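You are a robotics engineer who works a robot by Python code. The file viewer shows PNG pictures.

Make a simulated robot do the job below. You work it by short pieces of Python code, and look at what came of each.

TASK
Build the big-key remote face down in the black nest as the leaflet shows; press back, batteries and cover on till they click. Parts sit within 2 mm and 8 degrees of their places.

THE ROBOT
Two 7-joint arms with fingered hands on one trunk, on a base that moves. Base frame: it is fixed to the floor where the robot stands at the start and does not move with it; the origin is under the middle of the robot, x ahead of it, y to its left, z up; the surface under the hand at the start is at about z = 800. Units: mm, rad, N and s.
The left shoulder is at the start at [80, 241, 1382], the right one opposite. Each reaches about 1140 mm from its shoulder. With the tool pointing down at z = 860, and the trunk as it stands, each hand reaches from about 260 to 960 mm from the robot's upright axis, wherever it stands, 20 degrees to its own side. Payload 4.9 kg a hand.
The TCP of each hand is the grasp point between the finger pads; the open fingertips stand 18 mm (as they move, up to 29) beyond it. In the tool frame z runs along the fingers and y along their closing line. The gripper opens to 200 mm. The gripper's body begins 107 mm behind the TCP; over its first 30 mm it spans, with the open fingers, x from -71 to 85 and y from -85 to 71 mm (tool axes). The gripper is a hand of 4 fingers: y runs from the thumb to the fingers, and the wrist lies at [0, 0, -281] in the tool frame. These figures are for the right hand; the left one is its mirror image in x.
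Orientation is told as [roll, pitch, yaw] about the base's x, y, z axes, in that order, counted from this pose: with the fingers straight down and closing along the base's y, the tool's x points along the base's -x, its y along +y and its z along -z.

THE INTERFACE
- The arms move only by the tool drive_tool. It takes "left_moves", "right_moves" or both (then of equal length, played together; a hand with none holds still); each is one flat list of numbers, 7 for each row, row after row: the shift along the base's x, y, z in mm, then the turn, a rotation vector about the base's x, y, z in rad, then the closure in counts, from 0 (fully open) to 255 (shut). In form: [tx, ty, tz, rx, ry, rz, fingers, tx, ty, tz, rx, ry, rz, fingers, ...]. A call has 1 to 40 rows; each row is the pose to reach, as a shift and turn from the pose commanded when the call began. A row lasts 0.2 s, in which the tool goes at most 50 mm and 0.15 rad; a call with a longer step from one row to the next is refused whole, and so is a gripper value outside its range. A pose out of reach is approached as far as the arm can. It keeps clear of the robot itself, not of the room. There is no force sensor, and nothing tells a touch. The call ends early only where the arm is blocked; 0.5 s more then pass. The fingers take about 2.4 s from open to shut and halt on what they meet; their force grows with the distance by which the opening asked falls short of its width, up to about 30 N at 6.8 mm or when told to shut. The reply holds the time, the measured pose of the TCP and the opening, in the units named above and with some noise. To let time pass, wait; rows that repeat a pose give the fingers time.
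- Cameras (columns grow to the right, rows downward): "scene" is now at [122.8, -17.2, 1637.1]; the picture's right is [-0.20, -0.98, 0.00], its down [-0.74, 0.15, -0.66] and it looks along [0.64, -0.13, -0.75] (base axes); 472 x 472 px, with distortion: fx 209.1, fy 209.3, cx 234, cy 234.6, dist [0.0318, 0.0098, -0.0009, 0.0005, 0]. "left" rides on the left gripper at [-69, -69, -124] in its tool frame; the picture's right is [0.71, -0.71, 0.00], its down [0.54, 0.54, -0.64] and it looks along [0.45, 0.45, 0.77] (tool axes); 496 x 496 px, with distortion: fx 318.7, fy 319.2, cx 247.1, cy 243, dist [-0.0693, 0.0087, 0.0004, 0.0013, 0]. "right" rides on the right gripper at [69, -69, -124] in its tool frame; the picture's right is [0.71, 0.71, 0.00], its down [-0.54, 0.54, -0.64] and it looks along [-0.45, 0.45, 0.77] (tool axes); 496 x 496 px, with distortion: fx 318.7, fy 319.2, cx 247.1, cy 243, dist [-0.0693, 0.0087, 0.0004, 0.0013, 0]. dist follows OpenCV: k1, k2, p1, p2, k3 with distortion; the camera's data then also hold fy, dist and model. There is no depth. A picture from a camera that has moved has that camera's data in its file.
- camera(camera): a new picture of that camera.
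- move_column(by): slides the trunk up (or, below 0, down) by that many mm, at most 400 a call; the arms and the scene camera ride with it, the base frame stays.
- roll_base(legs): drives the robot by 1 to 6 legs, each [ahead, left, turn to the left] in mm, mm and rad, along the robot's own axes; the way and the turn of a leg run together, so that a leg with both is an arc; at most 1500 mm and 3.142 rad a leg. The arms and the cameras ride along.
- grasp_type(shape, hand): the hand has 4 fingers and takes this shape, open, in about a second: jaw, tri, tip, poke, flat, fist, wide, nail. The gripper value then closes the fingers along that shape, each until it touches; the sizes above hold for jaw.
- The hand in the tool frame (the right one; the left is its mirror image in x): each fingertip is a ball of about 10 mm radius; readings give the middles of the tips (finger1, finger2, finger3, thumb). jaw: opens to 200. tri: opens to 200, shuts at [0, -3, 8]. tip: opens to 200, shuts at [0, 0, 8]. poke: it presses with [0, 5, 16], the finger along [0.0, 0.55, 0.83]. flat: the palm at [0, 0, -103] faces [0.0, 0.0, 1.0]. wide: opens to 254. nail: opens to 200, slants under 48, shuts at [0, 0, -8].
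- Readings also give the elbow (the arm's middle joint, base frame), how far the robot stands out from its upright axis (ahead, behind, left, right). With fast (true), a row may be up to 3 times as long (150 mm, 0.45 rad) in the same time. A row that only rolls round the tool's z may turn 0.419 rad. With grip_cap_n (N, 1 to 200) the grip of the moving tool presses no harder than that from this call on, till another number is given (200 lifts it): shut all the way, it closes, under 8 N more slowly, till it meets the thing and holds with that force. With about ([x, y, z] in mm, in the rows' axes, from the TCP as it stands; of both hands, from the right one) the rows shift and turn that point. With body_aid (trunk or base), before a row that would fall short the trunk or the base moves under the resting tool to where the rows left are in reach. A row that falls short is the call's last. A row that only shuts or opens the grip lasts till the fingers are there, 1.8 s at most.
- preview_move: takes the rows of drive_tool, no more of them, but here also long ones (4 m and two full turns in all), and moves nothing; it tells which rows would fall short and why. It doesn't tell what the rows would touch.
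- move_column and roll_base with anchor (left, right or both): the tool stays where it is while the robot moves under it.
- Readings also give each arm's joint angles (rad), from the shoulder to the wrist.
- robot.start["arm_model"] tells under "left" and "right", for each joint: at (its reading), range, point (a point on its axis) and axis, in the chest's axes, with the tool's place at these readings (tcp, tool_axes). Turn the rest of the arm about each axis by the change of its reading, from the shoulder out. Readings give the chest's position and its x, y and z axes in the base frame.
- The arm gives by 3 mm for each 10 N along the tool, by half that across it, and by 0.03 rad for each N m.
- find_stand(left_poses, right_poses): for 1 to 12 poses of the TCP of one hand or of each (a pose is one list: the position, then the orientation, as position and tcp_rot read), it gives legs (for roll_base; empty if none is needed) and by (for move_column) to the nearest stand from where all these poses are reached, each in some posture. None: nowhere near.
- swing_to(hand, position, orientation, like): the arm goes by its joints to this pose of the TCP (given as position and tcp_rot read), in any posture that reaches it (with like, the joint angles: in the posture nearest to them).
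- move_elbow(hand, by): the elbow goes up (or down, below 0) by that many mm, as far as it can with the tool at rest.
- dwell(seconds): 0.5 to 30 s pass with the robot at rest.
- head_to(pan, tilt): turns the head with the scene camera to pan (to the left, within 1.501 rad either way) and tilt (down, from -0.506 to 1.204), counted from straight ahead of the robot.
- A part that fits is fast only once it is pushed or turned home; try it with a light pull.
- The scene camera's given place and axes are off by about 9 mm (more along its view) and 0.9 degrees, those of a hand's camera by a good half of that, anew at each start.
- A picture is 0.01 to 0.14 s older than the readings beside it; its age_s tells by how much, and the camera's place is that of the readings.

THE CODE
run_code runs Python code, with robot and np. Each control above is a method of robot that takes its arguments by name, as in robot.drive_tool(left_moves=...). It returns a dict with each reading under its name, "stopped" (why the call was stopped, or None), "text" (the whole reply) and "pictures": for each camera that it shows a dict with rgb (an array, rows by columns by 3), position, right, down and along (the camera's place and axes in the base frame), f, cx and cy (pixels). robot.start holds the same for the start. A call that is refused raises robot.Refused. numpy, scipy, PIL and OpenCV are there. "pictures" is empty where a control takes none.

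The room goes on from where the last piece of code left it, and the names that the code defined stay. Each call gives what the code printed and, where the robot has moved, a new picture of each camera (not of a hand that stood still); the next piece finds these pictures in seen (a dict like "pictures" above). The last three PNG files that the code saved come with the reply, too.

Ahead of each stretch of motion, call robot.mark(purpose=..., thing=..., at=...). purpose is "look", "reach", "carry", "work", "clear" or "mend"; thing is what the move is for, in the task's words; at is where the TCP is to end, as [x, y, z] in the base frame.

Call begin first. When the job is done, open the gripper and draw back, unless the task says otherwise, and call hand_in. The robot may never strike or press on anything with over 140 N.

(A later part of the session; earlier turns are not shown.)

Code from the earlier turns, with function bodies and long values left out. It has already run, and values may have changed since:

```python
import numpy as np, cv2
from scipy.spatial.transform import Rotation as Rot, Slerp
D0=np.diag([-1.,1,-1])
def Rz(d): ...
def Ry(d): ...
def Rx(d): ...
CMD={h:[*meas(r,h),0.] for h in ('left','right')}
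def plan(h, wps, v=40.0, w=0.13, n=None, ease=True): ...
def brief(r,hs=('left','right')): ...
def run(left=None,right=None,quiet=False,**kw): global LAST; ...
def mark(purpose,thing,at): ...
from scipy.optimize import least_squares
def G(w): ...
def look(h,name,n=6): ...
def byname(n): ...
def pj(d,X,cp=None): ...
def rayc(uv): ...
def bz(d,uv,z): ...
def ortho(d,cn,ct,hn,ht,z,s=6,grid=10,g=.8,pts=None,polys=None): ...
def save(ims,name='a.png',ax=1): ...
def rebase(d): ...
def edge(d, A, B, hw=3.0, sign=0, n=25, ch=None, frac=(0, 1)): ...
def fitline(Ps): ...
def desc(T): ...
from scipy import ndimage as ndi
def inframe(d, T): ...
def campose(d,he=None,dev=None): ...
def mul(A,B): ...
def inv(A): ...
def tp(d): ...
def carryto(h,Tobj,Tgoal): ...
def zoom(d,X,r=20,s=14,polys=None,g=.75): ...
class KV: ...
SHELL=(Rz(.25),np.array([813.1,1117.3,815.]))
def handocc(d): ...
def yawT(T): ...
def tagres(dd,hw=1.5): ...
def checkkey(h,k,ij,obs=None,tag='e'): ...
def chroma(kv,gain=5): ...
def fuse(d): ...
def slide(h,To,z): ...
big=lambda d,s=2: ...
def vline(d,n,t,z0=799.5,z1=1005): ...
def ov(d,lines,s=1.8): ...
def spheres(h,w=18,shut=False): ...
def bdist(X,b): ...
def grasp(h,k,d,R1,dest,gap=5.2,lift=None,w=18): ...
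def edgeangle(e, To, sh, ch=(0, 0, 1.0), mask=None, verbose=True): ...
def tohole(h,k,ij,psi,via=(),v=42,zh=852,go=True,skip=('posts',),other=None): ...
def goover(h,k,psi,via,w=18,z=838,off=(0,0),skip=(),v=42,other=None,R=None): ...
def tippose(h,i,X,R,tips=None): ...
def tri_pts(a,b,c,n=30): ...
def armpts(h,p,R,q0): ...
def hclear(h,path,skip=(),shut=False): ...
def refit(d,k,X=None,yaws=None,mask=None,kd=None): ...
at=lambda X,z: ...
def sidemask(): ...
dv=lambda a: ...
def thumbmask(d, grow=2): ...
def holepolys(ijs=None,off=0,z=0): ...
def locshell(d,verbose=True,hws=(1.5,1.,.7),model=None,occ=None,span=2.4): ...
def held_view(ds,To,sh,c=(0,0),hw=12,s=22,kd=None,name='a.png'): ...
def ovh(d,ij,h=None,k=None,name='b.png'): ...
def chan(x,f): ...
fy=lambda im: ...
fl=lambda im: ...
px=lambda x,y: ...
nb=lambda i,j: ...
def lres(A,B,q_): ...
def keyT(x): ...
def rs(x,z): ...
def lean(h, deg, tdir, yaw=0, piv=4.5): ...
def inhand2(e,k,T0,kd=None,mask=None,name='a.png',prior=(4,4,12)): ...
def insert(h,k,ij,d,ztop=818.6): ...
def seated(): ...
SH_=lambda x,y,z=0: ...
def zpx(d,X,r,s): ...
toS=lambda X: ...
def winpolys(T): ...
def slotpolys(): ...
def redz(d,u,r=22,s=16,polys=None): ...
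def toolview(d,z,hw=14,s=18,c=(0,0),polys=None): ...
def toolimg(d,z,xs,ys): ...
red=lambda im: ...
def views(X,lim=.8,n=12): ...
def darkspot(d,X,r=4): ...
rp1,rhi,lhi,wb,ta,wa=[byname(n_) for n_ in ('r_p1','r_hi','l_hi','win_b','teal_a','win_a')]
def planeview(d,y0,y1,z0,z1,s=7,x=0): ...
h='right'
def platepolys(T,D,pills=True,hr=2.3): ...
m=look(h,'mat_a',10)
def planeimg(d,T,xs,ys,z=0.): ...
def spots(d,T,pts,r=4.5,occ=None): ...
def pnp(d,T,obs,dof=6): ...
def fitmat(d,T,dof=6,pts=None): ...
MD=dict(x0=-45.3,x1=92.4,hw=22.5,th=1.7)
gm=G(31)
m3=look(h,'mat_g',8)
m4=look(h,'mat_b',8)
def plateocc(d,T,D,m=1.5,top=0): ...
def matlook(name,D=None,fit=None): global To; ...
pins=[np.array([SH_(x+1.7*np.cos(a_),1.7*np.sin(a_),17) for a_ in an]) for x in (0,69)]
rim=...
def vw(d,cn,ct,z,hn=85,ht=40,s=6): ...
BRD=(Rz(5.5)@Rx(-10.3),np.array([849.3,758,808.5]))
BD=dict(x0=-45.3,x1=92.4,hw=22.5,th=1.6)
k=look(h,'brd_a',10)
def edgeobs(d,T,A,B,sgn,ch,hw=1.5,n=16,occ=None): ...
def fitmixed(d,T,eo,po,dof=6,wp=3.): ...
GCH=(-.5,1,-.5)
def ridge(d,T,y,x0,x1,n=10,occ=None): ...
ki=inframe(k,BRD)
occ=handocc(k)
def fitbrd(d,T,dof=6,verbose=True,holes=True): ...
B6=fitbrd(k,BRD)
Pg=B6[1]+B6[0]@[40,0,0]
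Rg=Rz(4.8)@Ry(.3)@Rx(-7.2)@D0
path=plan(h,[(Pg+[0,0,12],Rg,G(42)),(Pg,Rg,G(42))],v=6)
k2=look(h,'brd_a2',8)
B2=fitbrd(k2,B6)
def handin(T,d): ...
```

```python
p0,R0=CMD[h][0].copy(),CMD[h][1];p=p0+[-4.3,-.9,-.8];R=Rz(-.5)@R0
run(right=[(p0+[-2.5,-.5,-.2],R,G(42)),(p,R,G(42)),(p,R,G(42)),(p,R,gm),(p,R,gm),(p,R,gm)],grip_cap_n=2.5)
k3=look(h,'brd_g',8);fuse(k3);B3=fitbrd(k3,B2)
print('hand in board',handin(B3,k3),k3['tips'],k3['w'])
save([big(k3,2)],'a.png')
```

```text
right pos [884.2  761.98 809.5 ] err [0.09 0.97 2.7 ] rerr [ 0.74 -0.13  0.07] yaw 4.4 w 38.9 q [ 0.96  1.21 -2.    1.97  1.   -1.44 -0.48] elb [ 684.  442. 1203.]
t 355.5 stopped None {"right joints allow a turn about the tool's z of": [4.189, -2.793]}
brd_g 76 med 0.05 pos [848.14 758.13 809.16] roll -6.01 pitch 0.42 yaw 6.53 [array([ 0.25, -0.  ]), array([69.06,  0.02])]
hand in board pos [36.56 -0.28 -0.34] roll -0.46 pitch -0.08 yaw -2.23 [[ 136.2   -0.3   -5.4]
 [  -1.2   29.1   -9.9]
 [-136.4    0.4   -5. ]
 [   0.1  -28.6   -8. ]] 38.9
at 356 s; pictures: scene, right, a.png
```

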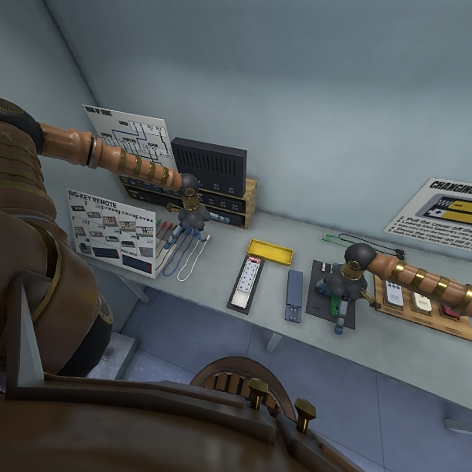

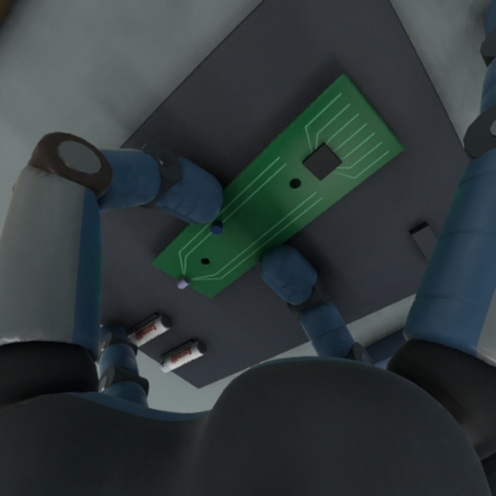

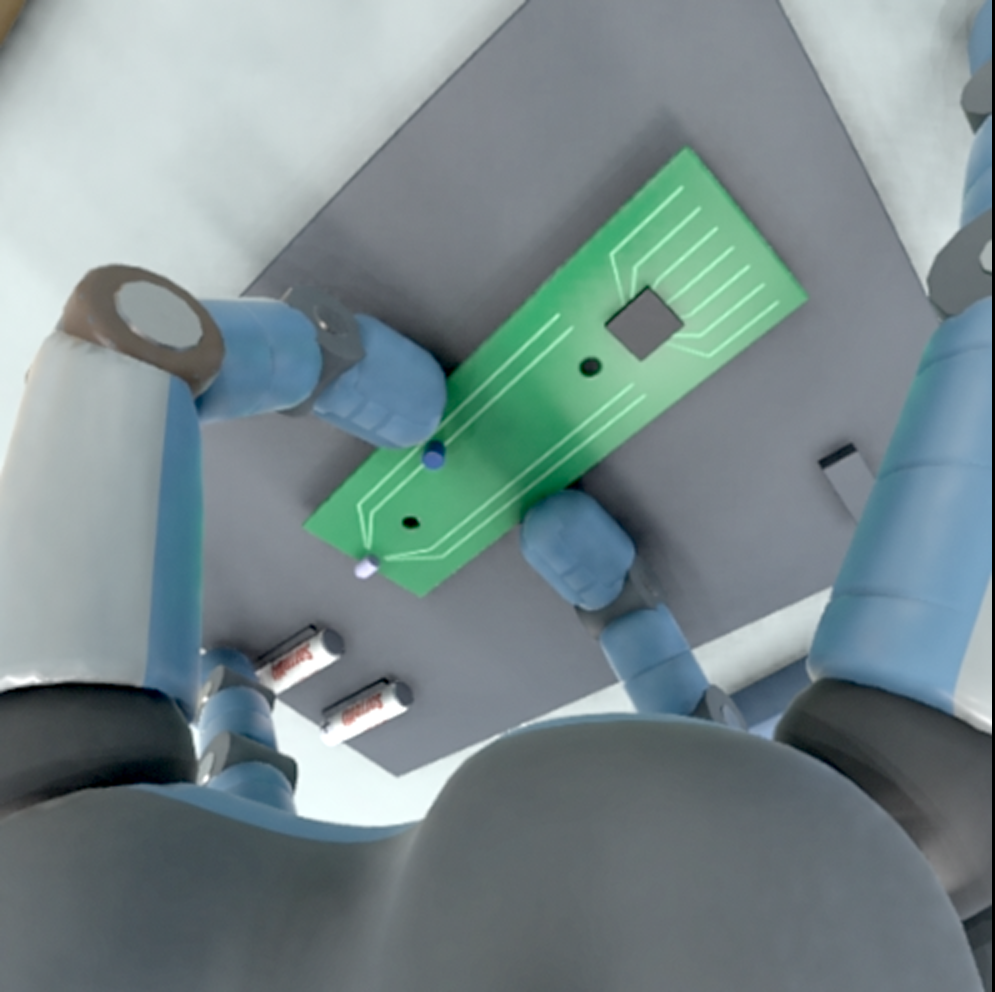

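```python
p0,R0=CMD[h][0].copy(),CMD[h][1];To=mul(inv(tp(k3)),B3)
mark('carry','board',SH_(36.5,0,12.5))
sl=Slerp([0,1],Rot.from_matrix([R0,Rz(3)@Rx(-2)@D0]))
run(right=[(p0+[0,0,dz],sl(s_).as_matrix(),gm) for dz,s_ in ((2,0),(8,0),(16,.15),(24,.45),(32,.8),(39,1))],grip_cap_n=2.5)
k4=look(h,'brd_b',8);fuse(k4);B4=fitbrd(k4,mul(tp(k4),To));To=mul(inv(tp(k4)),B4)
print('hand in board',handin(B4,k4),k4['tips'],k4['w'])
```

```text
right pos [883.71 759.76 846.4 ] err [-0.4  -1.26  0.6 ] rerr [ 0.34 -0.1   0.46] yaw 3.5 w 39.0 q [ 1.03  1.23 -1.95  2.03  1.07 -1.43 -0.52] elb [ 668.  422. 1215.]
t 357.1 stopped None {"right joints allow a turn about the tool's z of": [4.014, -2.793]}
brd_b 74 med 0.07 pos [847.13 757.21 845.54] roll -2.16 pitch -0.36 yaw 6.39 [array([0.16, 0.06])]
hand in board pos [36.73 -0.54 -0.37] roll 0.45 pitch 0.31 yaw -2.94 [[ 134.7    0.3   -4.3]
 [  -0.3   29.    -7.8]
 [-137.8    0.1   -6.2]
 [   0.2  -28.6   -8.1]] 39.0
at 357 s; pictures: scene, right
```

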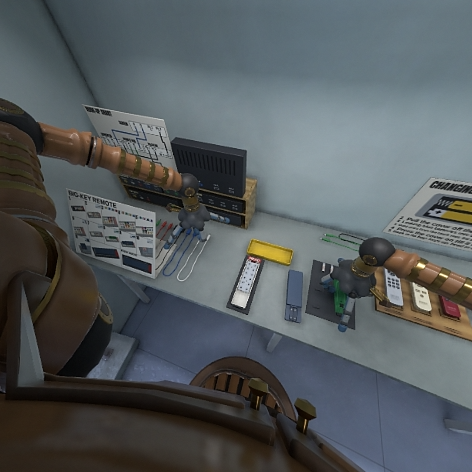

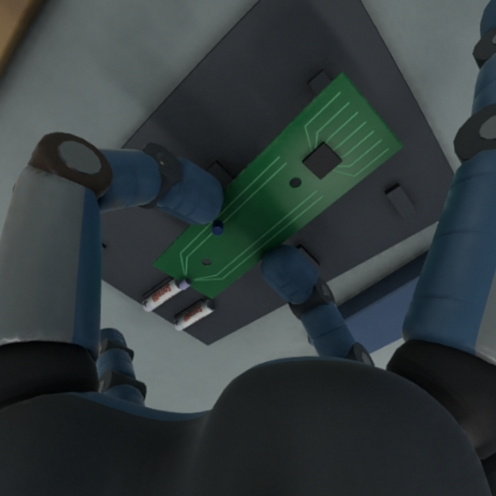

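```python
rebase(k4)
Tg=(SHELL[0],SH_(0,0,22.8));p,R=carryto(h,B4,Tg);print(p)
path=plan(h,[([876,840,853],None,gm),(p+[0,-25,12],R,gm),(p,R,gm)],v=36)
print(len(path),hclear(h,path))
run(right=path,grip_cap_n=2.5)
TM=(SHELL[0],SH_(0,0,11.1))
def brdlook(name):
    global To
    d=look(h,name,10);fuse(d)
    T=fitbrd(d,mul(tp(d),To));To=mul(inv(tp(d)),T)
    locshell(d,occ=plateocc(d,T,BD)|plateocc(d,TM,dict(MD,th=3)));T=mul(tp(d),To);Ts=mul(inv(SHELL),T)
    print('in shell frame',desc(Ts),'holes',Ts[1].round(2),(Ts[1]+Ts[0]@[69,0,0]).round(2));print('hand in plate',handin(T,d),d['w'])
    return d,T
d,T=brdlook('brd_c')
save([ov(d,pins+rim,2)],'a.png')
```

```text
rebase right [883.7  760.75 845.42] shift [-0.41 -0.27 -0.38] [ 0.32 -0.15  0.44]
[ 849.83 1116.92  837.43]
12 {'tray': (16.6, 11), 'posts': (12.8, 10)}
right pos [ 849.04 1118.16  838.5 ] err [-0.79  1.25  1.07] rerr [-0.22  0.05  0.07] yaw -2.6 w 39.0 q [ 0.26  1.04 -1.7   1.76  1.03 -1.55  0.02] elb [ 799.  701. 1144.]
t 360.0 stopped None {"right joints allow a turn about the tool's z of": [3.491, -3.142]}
brd_c 74 med 0.13 pos [ 813.1  1118.94  837.99] roll -0.65 pitch 0.26 yaw 0.38 [array([0.04, 0.09]), array([69.12,  0.04])]
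brd_c edges 80 good 80 med px 0.13 corr [-0.27 -1.35 -0.39 -0.02  0.02  0.03]
in shell frame pos [-0.27  0.27 22.62] roll -0.67 pitch 0.28 yaw 0.16 holes [-0.27  0.27 22.62] [68.73  0.46 22.29]
hand in plate pos [36.52 -0.7  -0.19] roll 0.98 pitch 0.08 yaw -3.10 39.0
at 360 s; pictures: scene, right, a.png
```

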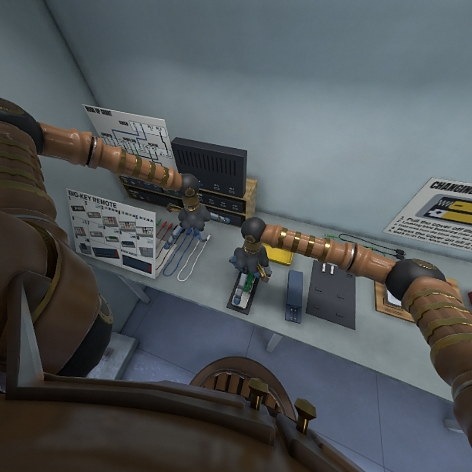

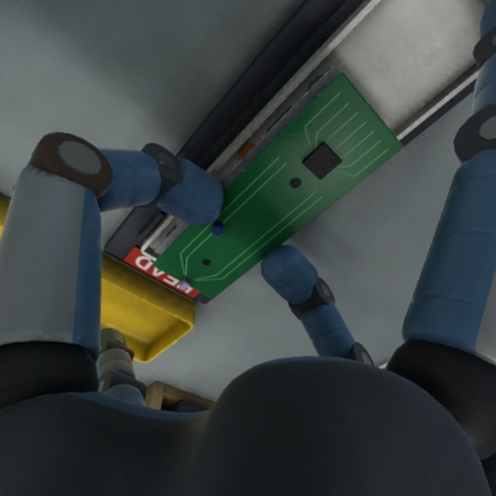

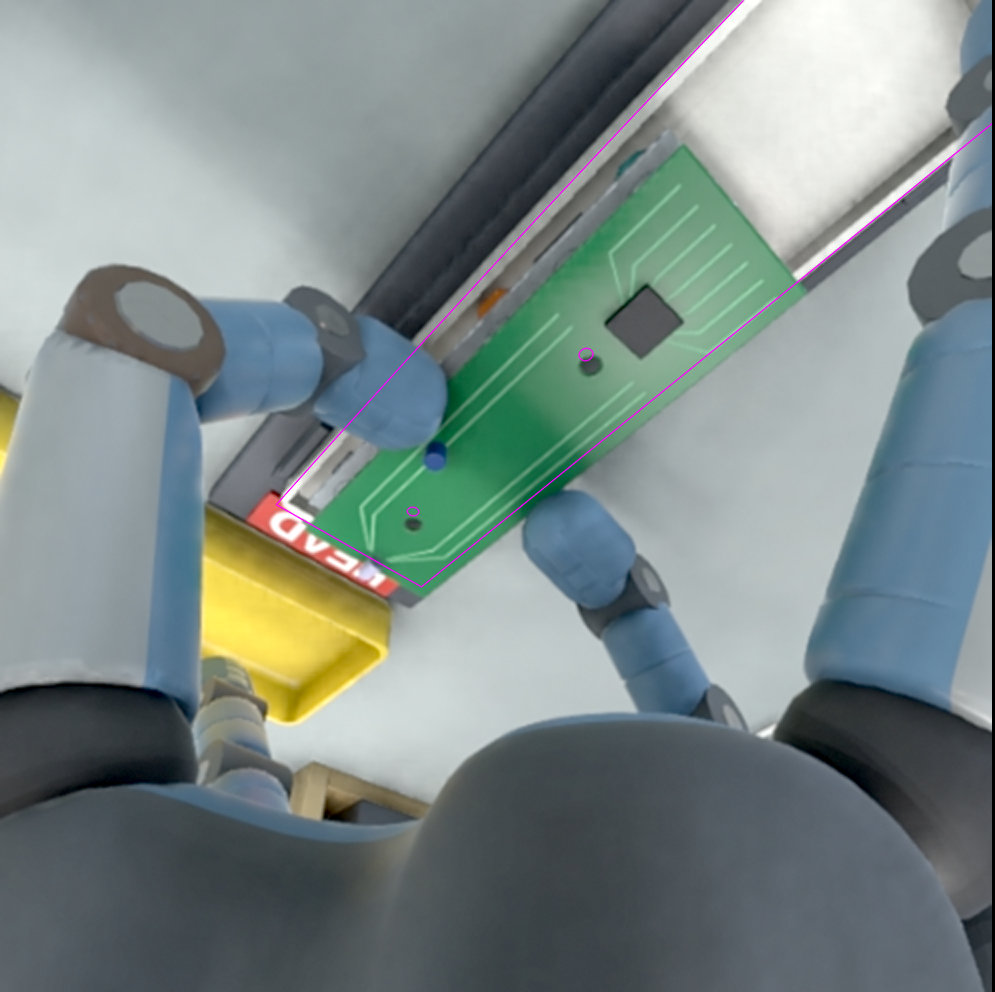

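```python
p0,R0=CMD[h][0].copy(),CMD[h][1];R=Rx(.4)@R0
run(right=[(p0+[.25,-.3,-dz],R,gm) for dz in (1.5,3.5,5.5,7.3,8.8,9.6,9.6)],grip_cap_n=2.5)
d,T=brdlook('brd_d')
save([zoom(d,SH_(0,0,14),20,14,pins),zoom(d,SH_(69,0,14),20,14,pins)],'a.png')
```

```text
right pos [ 849.52 1116.35  827.8 ] err [-0.57 -0.27 -0.03] rerr [-0.06 -0.27  0.01] yaw -2.7 w 38.8 q [ 0.27  1.03 -1.71  1.75  1.01 -1.53  0.01] elb [ 794.  699. 1143.]
t 361.7 stopped None {"right joints allow a turn about the tool's z of": [3.491, -3.142]}
brd_d 73 med 0.11 pos [ 813.1  1117.98  828.  ] roll -1.71 pitch -0.08 yaw 0.39 []
brd_d edges 108 good 106 med px 0.11 corr [-0.7  -0.87  0.28  0.03  0.07  0.07]
in shell frame pos [-0.7  -0.23 13.32] roll -1.68 pitch -0.01 yaw 0.21 holes [-0.7  -0.23 13.32] [68.3   0.02 13.33]
hand in plate pos [36.51 -0.76 -0.67] roll 2.52 pitch 0.25 yaw -3.10 38.8
at 363 s; pictures: scene, right, a.png
```

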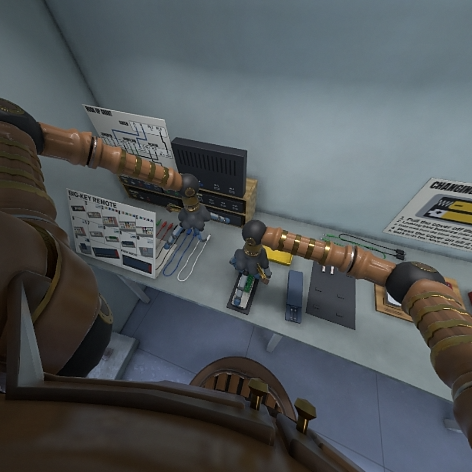

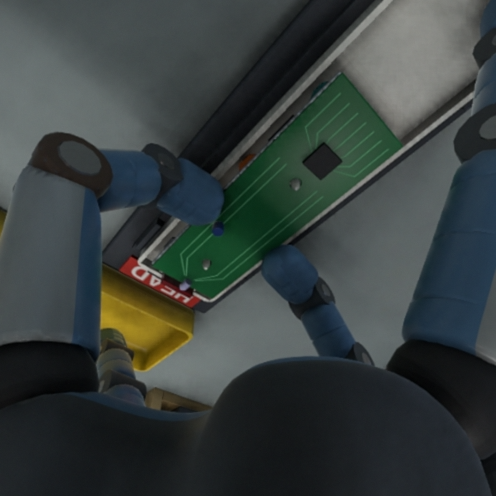

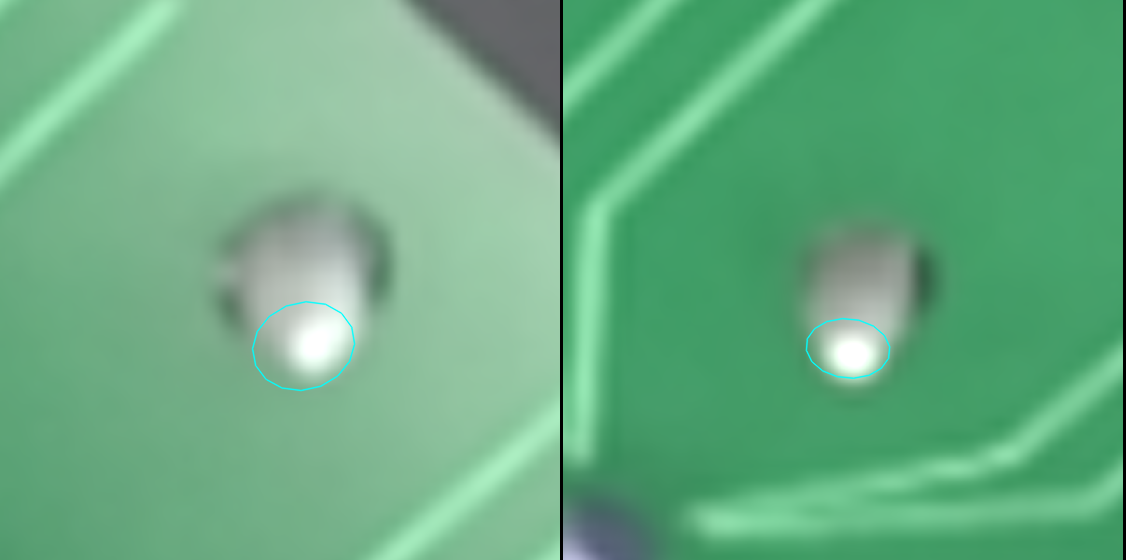

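```python
p0,R0=CMD[h][0].copy(),CMD[h][1];mark('clear','board',p0+[0,0,26])
run(right=[(p0+[0,0,.2],R0,G(44)),(p0+[0,0,.4],R0,G(46)),(p0+[0,0,3],R0,G(46)),(p0+[0,0,13],R0,G(46)),(p0+[0,0,26],R0,G(46))],grip_cap_n=10,quiet=True)
d=look(h,'brd_f',10);fuse(d);TB=(SHELL[0],SH_(0,0,12.7));locshell(d,occ=plateocc(d,TB,dict(BD,th=5)));T=fitbrd(d,TB,holes=False);print(desc(mul(inv(SHELL),T)))
save([ortho(inframe(d,SHELL),15,0,100,45,12.7,5.5,10),big(d,2.2)],'a.png')
```

```text
brd_f edges 125 good 122 med px 0.10 corr [-0.26 -0.69  0.04  0.03  0.1   0.05]
brd_f 75 med 0.07 pos [ 813.33 1117.42  827.52] roll -1.38 pitch 0.19 yaw 0.43 
pos [ 0.23  0.11 12.52] roll -1.38 pitch 0.19 yaw 0.18
at 365 s; pictures: scene, right, a.png
```

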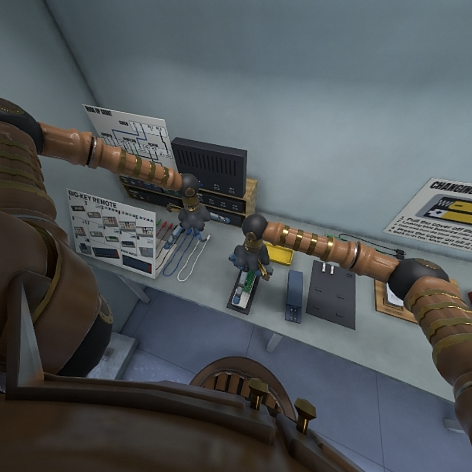

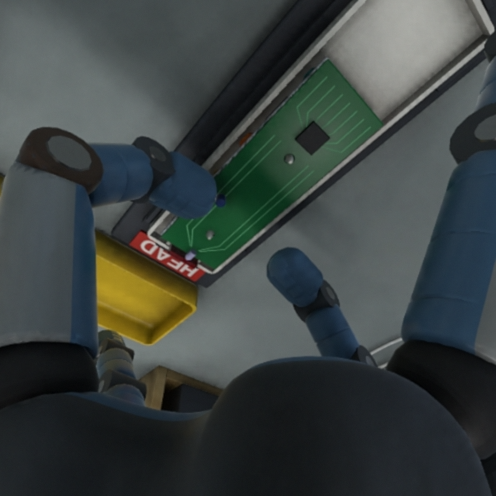

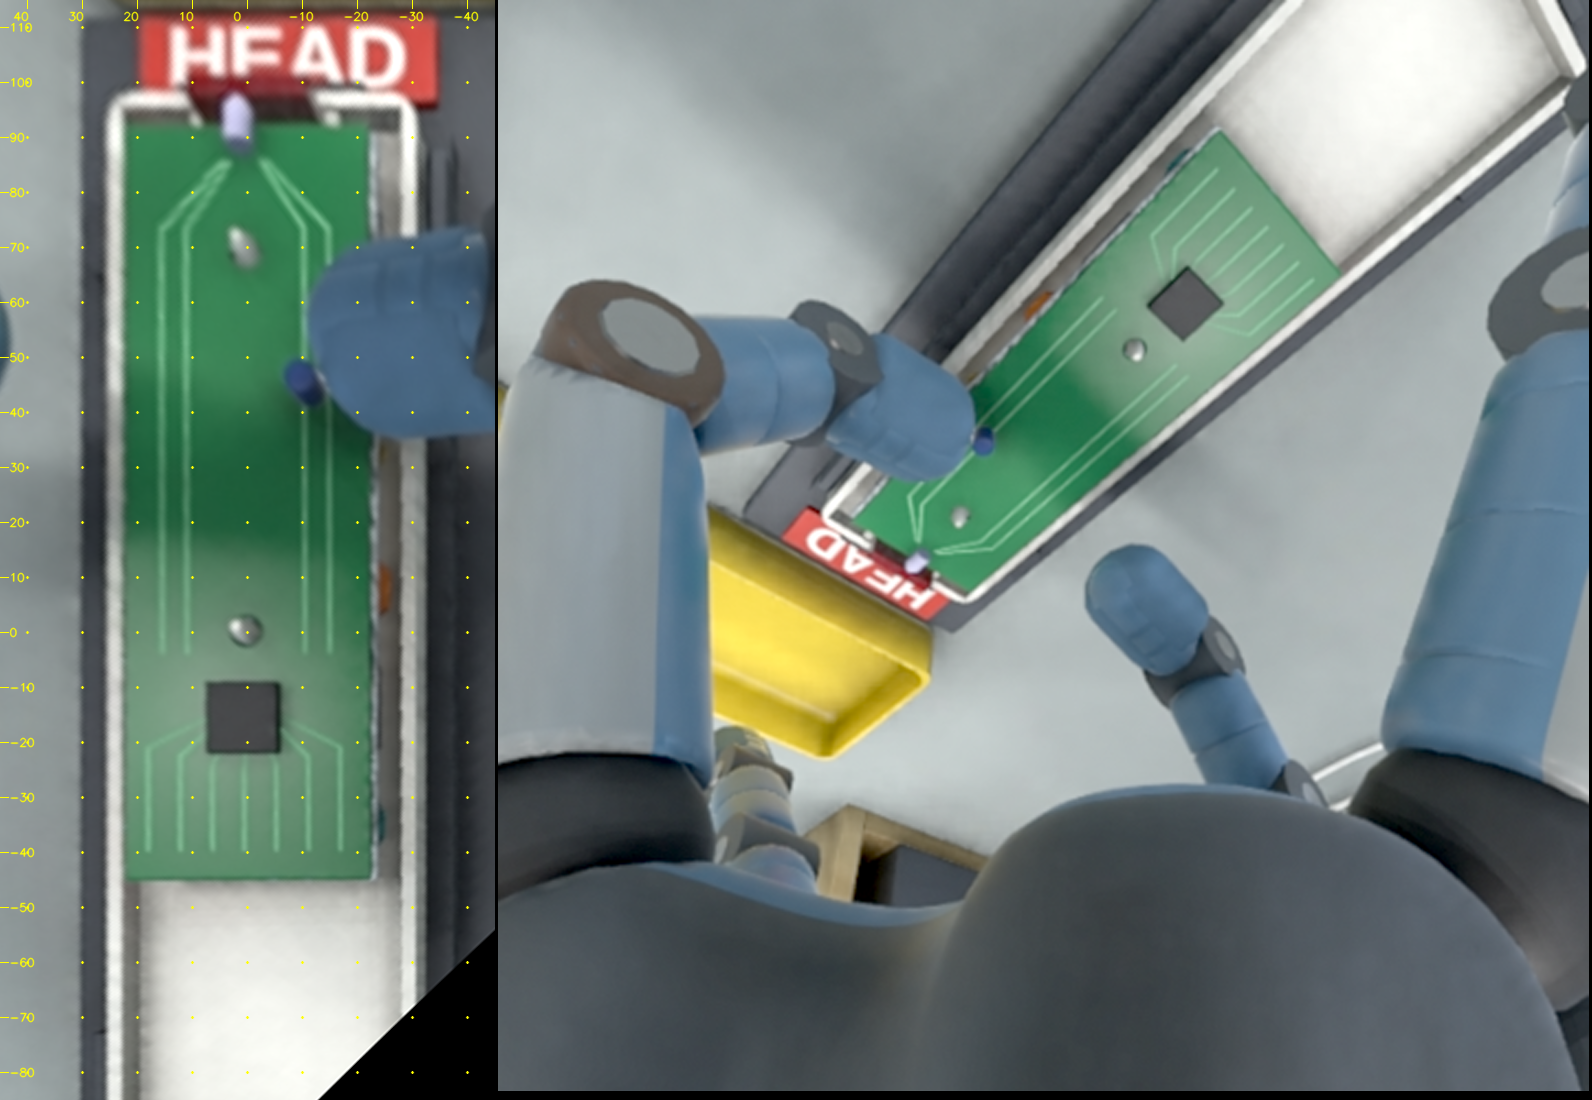

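```python
from scipy.optimize import minimize
def hp(d):
    gI=np.asarray(d['rgb'],np.float32).mean(2);return cv2.GaussianBlur(gI,(0,0),.7)-cv2.GaussianBlur(gI,(0,0),3)
def align(d0,T0,d1,T1,P):
    o0,o1=handocc(d0),handocc(d1);u0=pj(d0,P@T0[0].T+T0[1]);u1=pj(d1,P@T1[0].T+T1[1])
    ok=(o0[np.clip(u0[:,1],0,495).astype(int),np.clip(u0[:,0],0,495).astype(int)]==0)&(o1[np.clip(u1[:,1],0,495).astype(int),np.clip(u1[:,0],0,495).astype(int)]==0);P=P[ok]
    s=lambda I,u:ndi.map_coordinates(I,[u[:,1],u[:,0]],order=3,prefilter=True)
    a0=s(hp(d0),u0[ok]);I1=ndi.spline_filter(hp(d1));a0=(a0-a0.mean())/a0.std()
    mk=lambda x:(T1[0]@Rot.from_rotvec(x[3:]*.02).as_matrix(),T1[1]+x[:3])
    def f(x):
        T=mk(x);u=pj(d1,P@T[0].T+T[1]);a1=ndi.map_coordinates(I1,[u[:,1],u[:,0]],order=3,prefilter=False);return (a1-a1.mean())/a1.std()-a0
    r=least_squares(f,np.zeros(6),diff_step=None,x_scale=1.);return mk(r.x),1-np.mean(r.fun**2)/2
P=np.array([(x,y,0) for x in np.arange(-42,86,.7) for y in np.arange(-19.5,19.6,.5) if not(-27<x<-5 and abs(y)<11) and np.hypot(x,y)>8 and np.hypot(x-70,y)>8 and np.hypot(x-43,y+11)>10])
for nm in ('brd_f','brd_d','brd_b'):
    x=byname(nm);T0=fitbrd(x,TB if nm!='brd_b' else B4,verbose=False);Tx,cc=align(k,B6,x,T0,P);print(nm,desc(mul(inv(SHELL),Tx)),cc,'| edges',desc(mul(inv(SHELL),T0)))
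for nm in ('r_sh10','r_sh11','r_sh12','r_sh13','r_sh4','r_sh5'): print(nm,byname(nm)['tips'].round(1).tolist(),byname(nm)['w'])
save([ortho(x,830,920,120,50,817,4.5,10) for x in (m,m4,rhi)],'a.png')
```

```text
brd_f pos [ 0.17  0.13 12.34] roll -0.48 pitch 0.02 yaw 0.17 0.9260178767379595 | edges pos [ 0.23  0.11 12.52] roll -1.38 pitch 0.19 yaw 0.18
brd_d pos [-0.8  -0.05 12.88] roll -0.30 pitch -0.34 yaw 0.03 0.9359179384199185 | edges pos [-0.7  -0.24 13.33] roll -1.69 pitch -0.00 yaw 0.21
brd_b pos [  32.43 -360.19   30.32] roll -1.89 pitch -0.53 yaw 6.08 0.9600746071808107 | edges pos [  32.46 -360.23   30.53] roll -2.16 pitch -0.38 yaw 6.14
r_sh10 [[144.0, -0.2, -11.4], [-0.3, 43.8, 8.0], [-140.8, 0.6, -8.5], [-0.1, -44.4, 8.4]] 68.3
r_sh11 [[144.0, -0.2, -11.4], [-0.2, 43.1, 7.3], [-146.3, 0.5, -13.1], [-0.1, -44.4, 8.4]] 68.2
r_sh12 [[145.1, 0.1, -13.2], [0.0, 21.1, 8.0], [-142.5, -0.3, -10.1], [-0.3, -21.6, 8.5]] 25.3
r_sh13 [[129.2, -0.3, -0.6], [0.0, 8.5, 6.6], [-134.6, 0.6, -3.9], [0.0, -7.5, 5.9]] 0.4
r_sh4 [[143.4, -0.3, -10.9], [-0.6, 43.9, 7.9], [-143.0, -0.2, -10.6], [-0.1, -43.7, 8.0]] 69.2
r_sh5 [[132.5, 0.2, -2.1], [0.0, 32.6, 4.7], [-129.6, 0.4, -1.6], [-0.2, -34.4, 5.5]] 57.9
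at 365 s; pictures: a.png
```

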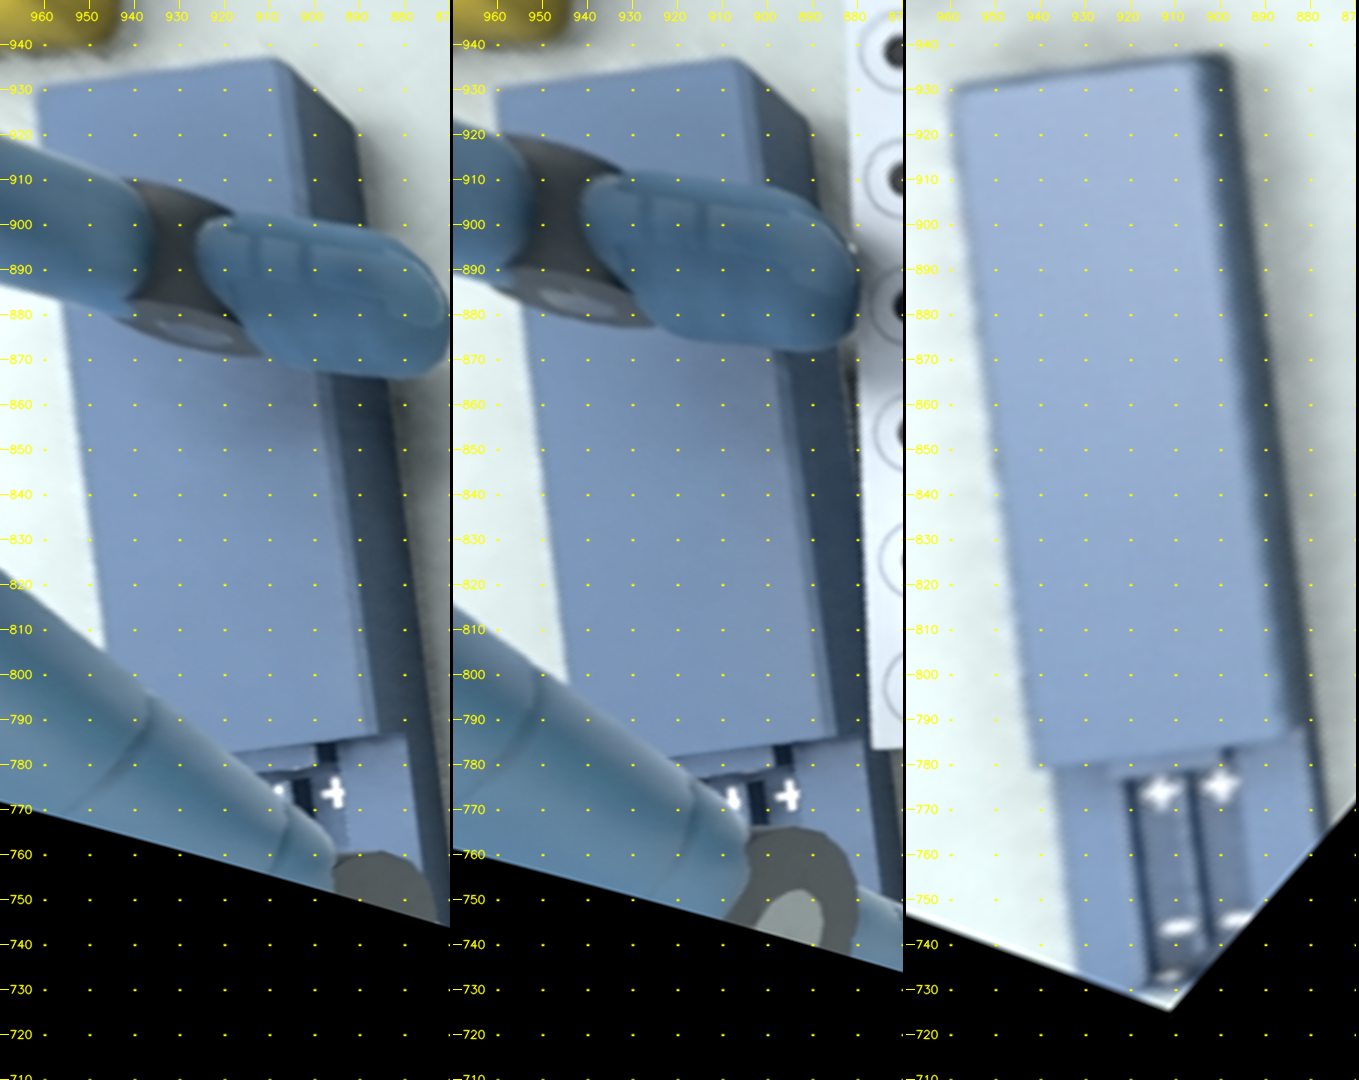

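```python
BK=(Rz(6.9),np.array([829.8,918.5,817.]))   # origin: middle of the top face
mark('reach','back',BK[1]+[0,0,2.5])
LAST=robot.grasp_type(shape='tip',hand='right');brief(LAST,['right']);print(LAST['right_fingertips'])
CMD[h][2]=0.
Rg=Rz(6.9)@D0
path=plan(h,[([848,1100,872],None,G(175)),([836,960,868],Rg,G(100)),(BK[1]+[0,0,36],Rg,G(76)),(BK[1]+[0,0,26],Rg,G(74))],v=28)
print(len(path))
run(right=path,grip_cap_n=10)
q=look(h,'bk_a',10);fuse(q);print(desc(tp(q)),q['w'],q['tips'])
def bkpolys(T):
    P=[np.array([[-46,-29,0],[105,-29,0],[105,29,0],[-46,29,0]]),np.array([[-105,-29,-17.5],[105,-29,-17.5],[105,29,-17.5],[-105,29,-17.5]])]
    return [p@T[0].T+T[1] for p in P]
save([ov(q,[np.array([p[i],p[(i+1)%4]]) for p in bkpolys(BK) for i in range(4)],2)],'a.png')
save([ortho(inframe(q,BK),0,0,115,45,z,5,10) for z in (0,-8,-17.5)],'b.png')
```

```text
right pos [ 851.02 1118.13  854.2 ] err [0.94 1.51 0.37] rerr [-0.06 -0.27  0.01] yaw -2.7 w 190.2 q [ 0.27  1.05 -1.67  1.78  1.04 -1.57  0.02] elb [ 799.  698. 1151.]
t 365.7 stopped None {}
[[145.8, -0.2, -14.3], [-0.4, 108.0, 8.7], [-139.9, 0.0, -7.8], [0.3, -108.8, 9.1]]
10
right pos [829.59 918.5  842.3 ] err [-0.21 -0.   -0.7 ] rerr [-0.01  0.11 -0.17] yaw 6.7 w 79.4 q [ 0.76  1.12 -1.92  2.09  1.01 -1.52 -0.26] elb [ 731.  517. 1172.]
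t 368.3 stopped None {"right joints allow a turn about the tool's z of": [3.665, -3.142]}
pos [829.82 919.14 842.32] roll -179.94 pitch -0.12 yaw -173.27 79.4 [[ 145.8   -0.2  -14.3]
 [  -0.5   46.8    7.9]
 [-139.9    0.    -7.8]
 [   0.2  -52.4    8.1]]
at 368 s; pictures: scene, right, a.png, b.png
```

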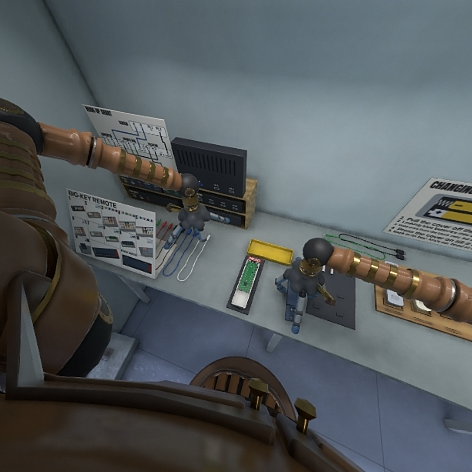

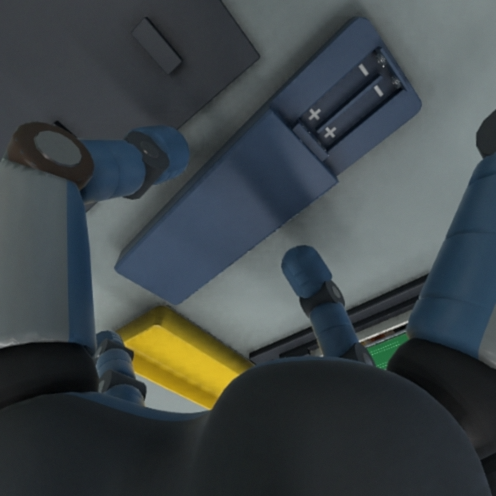

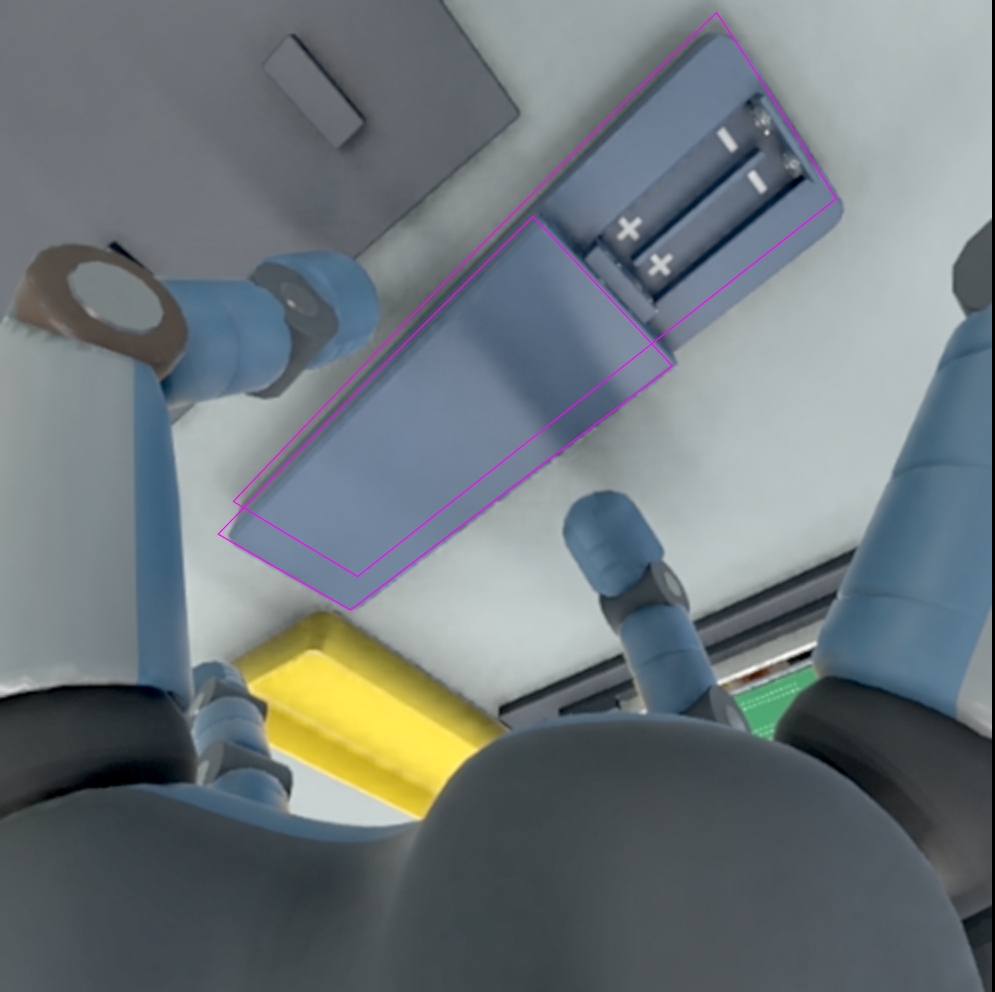

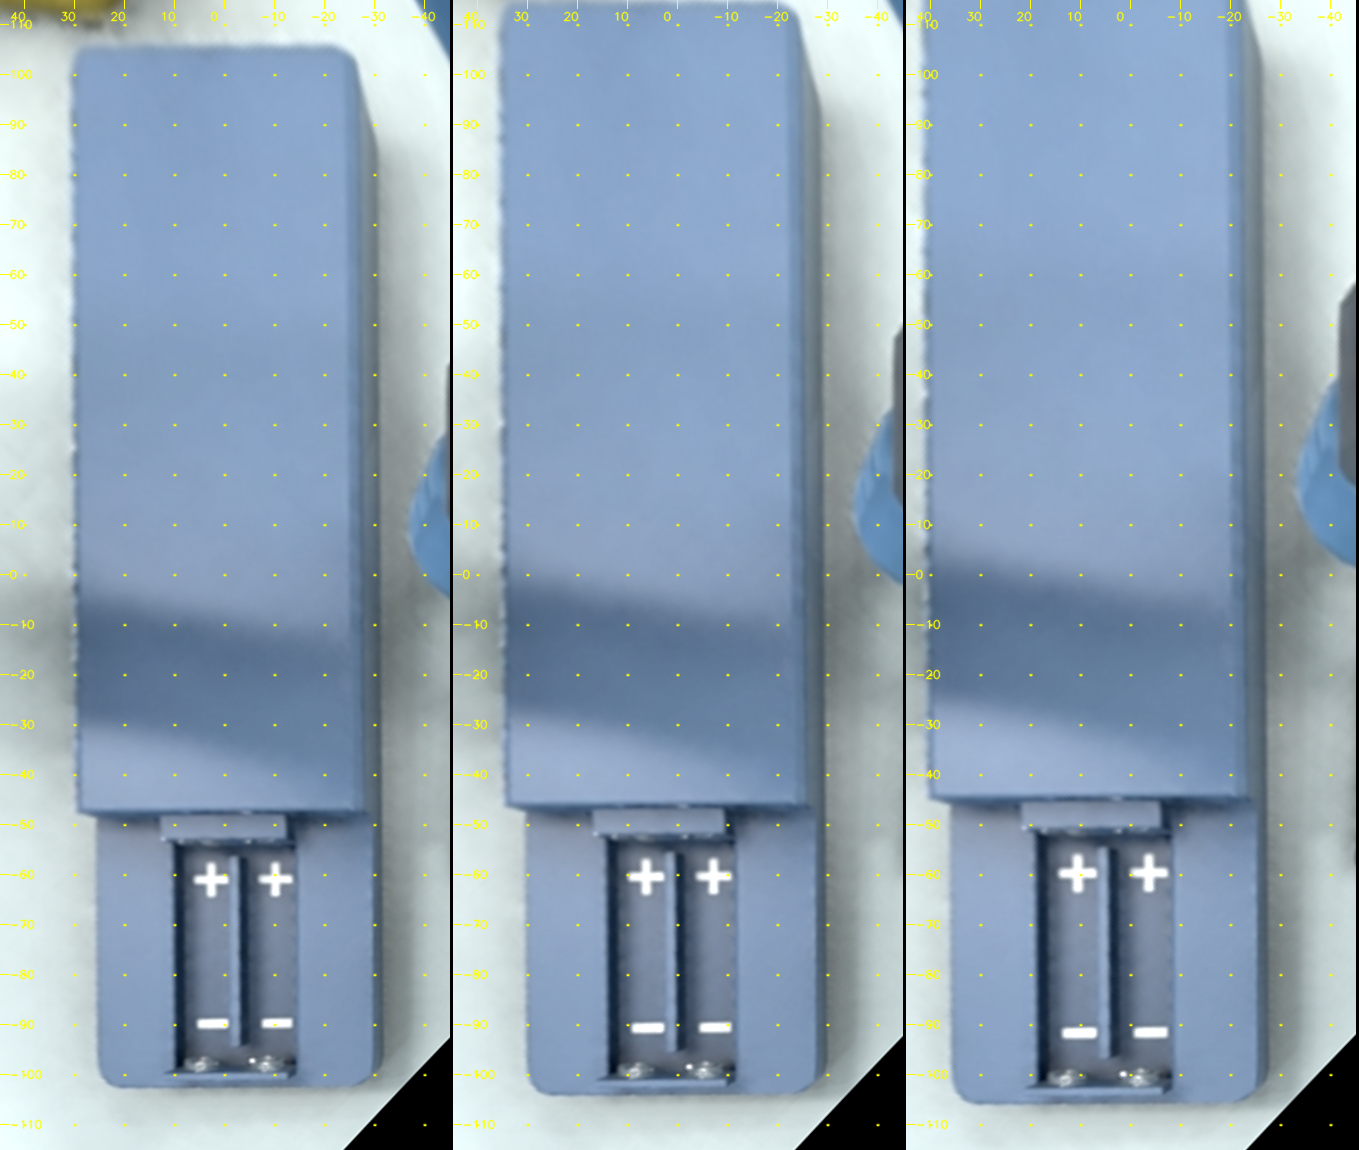

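```python
qi=inframe(q,BK);cq=campose(qi)[0];print('cam',cq)
BCH=(-1,0,1)
def E_(A,B,sg,ch=None,hw=1.5): 
    c_,an_,sd=fitline(edge(qi,A,B,hw,sg,ch=ch));print(A,B,c_.round(2),round(an_,2),round(sd,3));return c_
E_([-44,29.7,0],[98,29.7,0],1,hw=2);E_([-44,-27.7,0],[98,-27,0],1,hw=1.2);E_([-44,-27.7,0],[98,-27,0],1,BCH,hw=2)
E_([-96,25.3,0],[-52,25.3,0],1);E_([-96,-30,0],[-52,-30,0],1,BCH)
E_([105.7,-20,0],[105.7,24,0],-1);E_([-102.2,-22,0],[-102.2,20,0],1);E_([-47,-25,0],[-47,27,0],1,hw=1.2)
ys=np.arange(-35,-22,.5)
for x0,x1 in ((30,80),(-40,-15),(-95,-60)):
    im,_=planeimg(q,BK,np.linspace(x0,x1,30)[None,:],ys[:,None]);print(x0,x1);print(np.c_[ys,im.mean(1)].T.round(1))
save([ortho(qi,-75,0,36,36,-8,14,5)],'a.png')
```

```text
cam [-72.75 -69.44 159.65]
[-44, 29.7, 0] [98, 29.7, 0] [27.31 30.34] 0.48 0.083
[-44, -27.7, 0] [98, -27, 0] [ 24.04 -26.73] 0.52 0.056
[-44, -27.7, 0] [98, -27, 0] [ 27.   -27.29] 0.41 0.031
[-96, 25.3, 0] [-52, 25.3, 0] [-74.    25.75] 0.38 0.029
[-96, -30, 0] [-52, -30, 0] [-75.28 -29.9 ] 0.27 0.023
[105.7, -20, 0] [105.7, 24, 0] [105.93  -1.02] 90.38 0.058
[-102.2, -22, 0] [-102.2, 20, 0] [-102.64    2.5 ] 90.29 0.035
[-47, -25, 0] [-47, 27, 0] [-47.   1.] 91.15 1.357
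30 80
[[-35.  -34.5 -34.  -33.5 -33.  -32.5 -32.  -31.5 -31.  -30.5 -30.  -29.5 -29.  -28.5 -28.  -27.5 -27.  -26.5 -26.  -25.5 -25.  -24.5 -24.  -23.5 -23.  -22.5]
 [ 69.5  68.6  67.4  65.7  63.9  62.3  61.2  59.4  52.7  43.1  39.1  40.2  42.3  44.1  44.8  42.2  39.6  41.3  43.3  43.7  45.   48.8  52.8  54.7  54.8  54.7]
 [ 74.9  73.8  72.4  70.6  68.7  67.1  66.   64.3  57.9  48.7  45.1  46.6  49.   51.3  52.6  51.1  49.9  52.8  55.8  56.8  58.5  62.3  66.3  68.1  68.1  68. ]
 [ 74.6  73.6  72.2  70.4  68.5  66.9  66.   64.8  59.2  51.   48.3  50.4  53.3  56.1  58.7  59.2  60.5  65.8  70.6  72.8  75.3  79.7  84.   85.9  86.   85.9]]
-40 -15
[[-35.  -34.5 -34.  -33.5 -33.  -32.5 -32.  -31.5 -31.  -30.5 -30.  -29.5 -29.  -28.5 -28.  -27.5 -27.  -26.5 -26.  -25.5 -25.  -24.5 -24.  -23.5 -23.  -22.5]
 [ 52.4  51.6  50.2  48.7  47.4  46.8  46.4  39.9  28.8  25.8  27.9  29.8  31.5  32.3  30.2  29.6  32.9  34.2  34.7  36.6  37.6  37.7  37.6  37.7  37.6  37.5]
 [ 56.9  55.9  54.3  52.7  51.3  50.7  50.6  44.6  34.2  31.9  34.3  36.5  38.5  39.7  38.6  39.1  43.5  45.4  46.2  48.3  49.3  49.4  49.3  49.3  49.2  49.2]
 [ 57.   56.   54.5  52.8  51.5  51.1  51.5  46.6  37.7  36.4  39.4  41.9  44.2  46.2  46.8  49.7  56.   59.   60.5  63.2  64.5  64.7  64.6  64.6  64.6  64.6]]
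-95 -60
[[-35.  -34.5 -34.  -33.5 -33.  -32.5 -32.  -31.5 -31.  -30.5 -30.  -29.5 -29.  -28.5 -28.  -27.5 -27.  -26.5 -26.  -25.5 -25.  -24.5 -24.  -23.5 -23.  -22.5]
 [ 49.   47.8  46.4  44.8  43.2  42.   39.5  30.3  25.7  26.9  28.   39.2  48.6  49.1  48.9  49.1  49.5  49.7  49.9  50.1  50.3  50.4  50.6  50.7  50.9  50.9]
 [ 53.8  52.4  50.8  49.   47.3  46.   44.1  35.5  31.8  34.1  36.7  49.4  59.7  60.4  60.2  60.5  60.9  61.   61.2  61.4  61.6  61.7  61.8  61.9  62.2  62.2]
 [ 54.1  52.7  51.   49.1  47.4  46.5  45.6  38.8  36.8  40.6  46.   62.1  74.6  76.   76.   76.3  76.6  76.8  76.9  77.1  77.4  77.5  77.6  77.6  77.8  77.9]]
at 368 s; pictures: a.png
```

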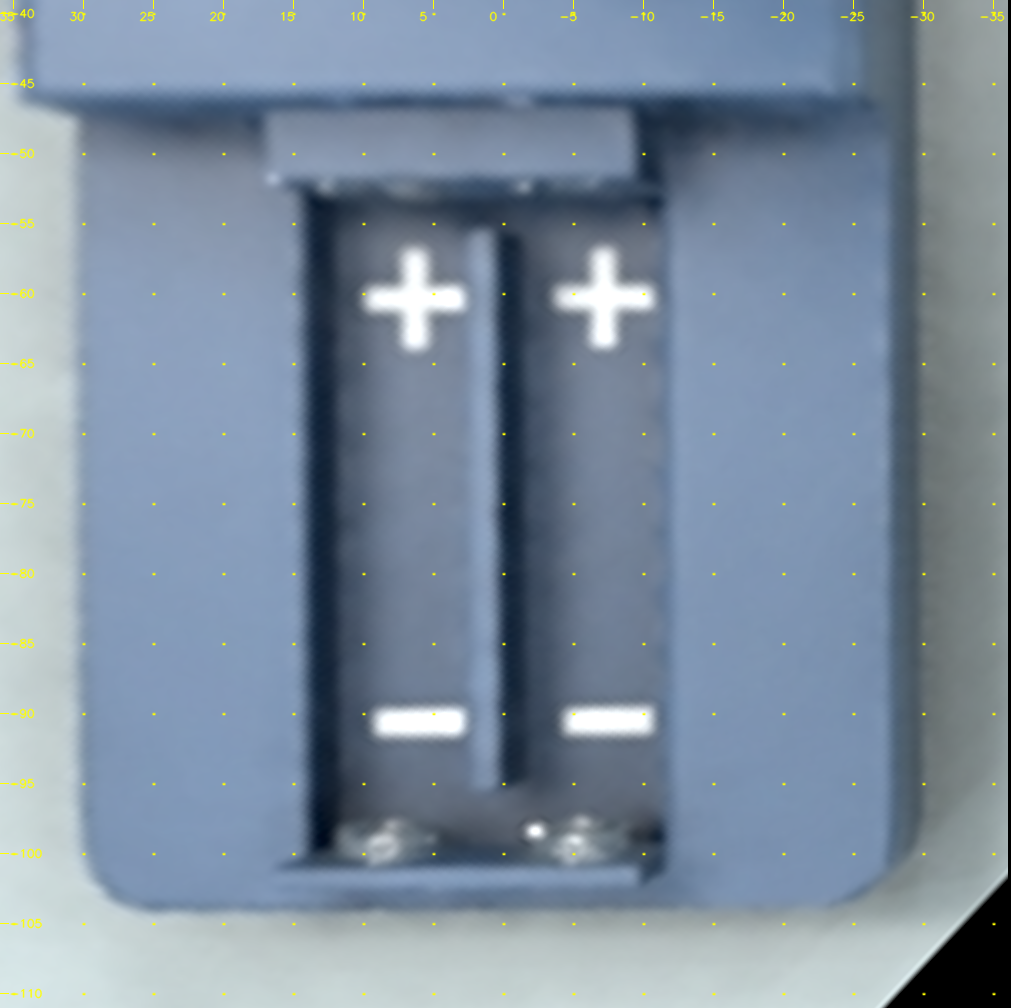

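```python
KL,KW,KZD,KZB=105.1,28.85,-6.4,-15.8
def bkedges():
    return [([-44,KW,0],[98,KW,0],1,None,24),([-44,-KW,0],[98,-KW,0],1,BCH,24),([-97,KW,KZD],[-53,KW,KZD],1,None,12),([-97,-KW,KZD],[-53,-KW,KZD],1,None,12),
            ([KL,-22,0],[KL,22,0],-1,None,12),([-KL,-22,KZD],[-KL,22,KZD],-1,None,14)]
def fitbk(d,T,dof=6,verbose=True,eds=None):
    occ=handocc(d)
    for it in range(3):
        eo=[]
        for A,B,sg,ch,n in eds or bkedges(): eo+=edgeobs(d,T,A,B,sg,ch,1.6 if it==0 else .7,n,occ)
        T,e=fitmixed(d,T,eo,[],dof)
    if verbose: print(d['name'],len(eo),'med %.2f'%np.median(np.abs(e)),'p90 %.2f'%np.percentile(np.abs(e),90),desc(T))
    return T
T0=(BK[0]@Rz(.43),BK[1]+BK[0]@[1.4,1.6,-.6])
def bkedges():
    return [([-44,KW,0],[98,KW,0],1,None,24),([-44,-KW,0],[98,-KW,0],1,BCH,24),([-97,KW,KZD],[-53,KW,KZD],1,None,12),([-97,-KW,KZD],[-53,-KW,KZD],1,None,12),
            ([KL,-22,0],[KL,22,0],-1,None,12),([-KL,-22,KZD],[-KL,22,KZD],1,None,14)]
K6=fitbk(q,T0);K4=fitbk(q,T0,4)
rebase(q)
Pg=K4[1].copy();Pg[2]=818.4;Rg=Rz(yawT(K4))@D0
path=plan(h,[(Pg+[0,0,12],Rg,G(70)),(Pg,Rg,G(68))],v=6)
run(right=path,grip_cap_n=10)
q2=look(h,'bk_a2',8);fuse(q2);K2=fitbk(q2,K4,4);K2=fitbk(q2,K2);print('hand in back',handin(K2,q2),q2['tips'],q2['w'])
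```

```text
bk_a 98 med 0.07 p90 0.21 pos [830.72 920.15 816.52] roll 0.09 pitch -0.12 yaw 7.26
bk_a 98 med 0.08 p90 0.24 pos [830.81 920.12 816.64] roll 0.00 pitch 0.00 yaw 7.31
rebase right [829.82 919.14 842.32] shift [ 0.02  0.64 -0.68] [-0.07  0.11 -0.17]
right pos [830.95 920.29 819.8 ] err [0.15 0.17 1.4 ] rerr [-0.08 -0.24 -0.06] yaw 7.2 w 68.0 q [ 0.76  1.1  -1.96  2.05  0.97 -1.48 -0.28] elb [ 732.  521. 1160.]
t 370.0 stopped None {"right joints allow a turn about the tool's z of": [3.84, -3.142]}
bk_a2 95 med 0.15 p90 0.51 pos [831.66 920.11 816.62] roll 0.00 pitch 0.00 yaw 7.35
bk_a2 95 med 0.07 p90 0.37 pos [831.55 920.13 816.6 ] roll -0.21 pitch -0.15 yaw 7.26
hand in back pos [-0.18 -0.31  2.34] roll 0.13 pitch -0.17 yaw -0.06 [[ 142.3    0.4   -9.9]
 [   0.5   43.8    8.2]
 [-145.7    0.   -13. ]
 [   0.5  -43.4    8. ]] 68.0
at 370 s; pictures: scene, right
```

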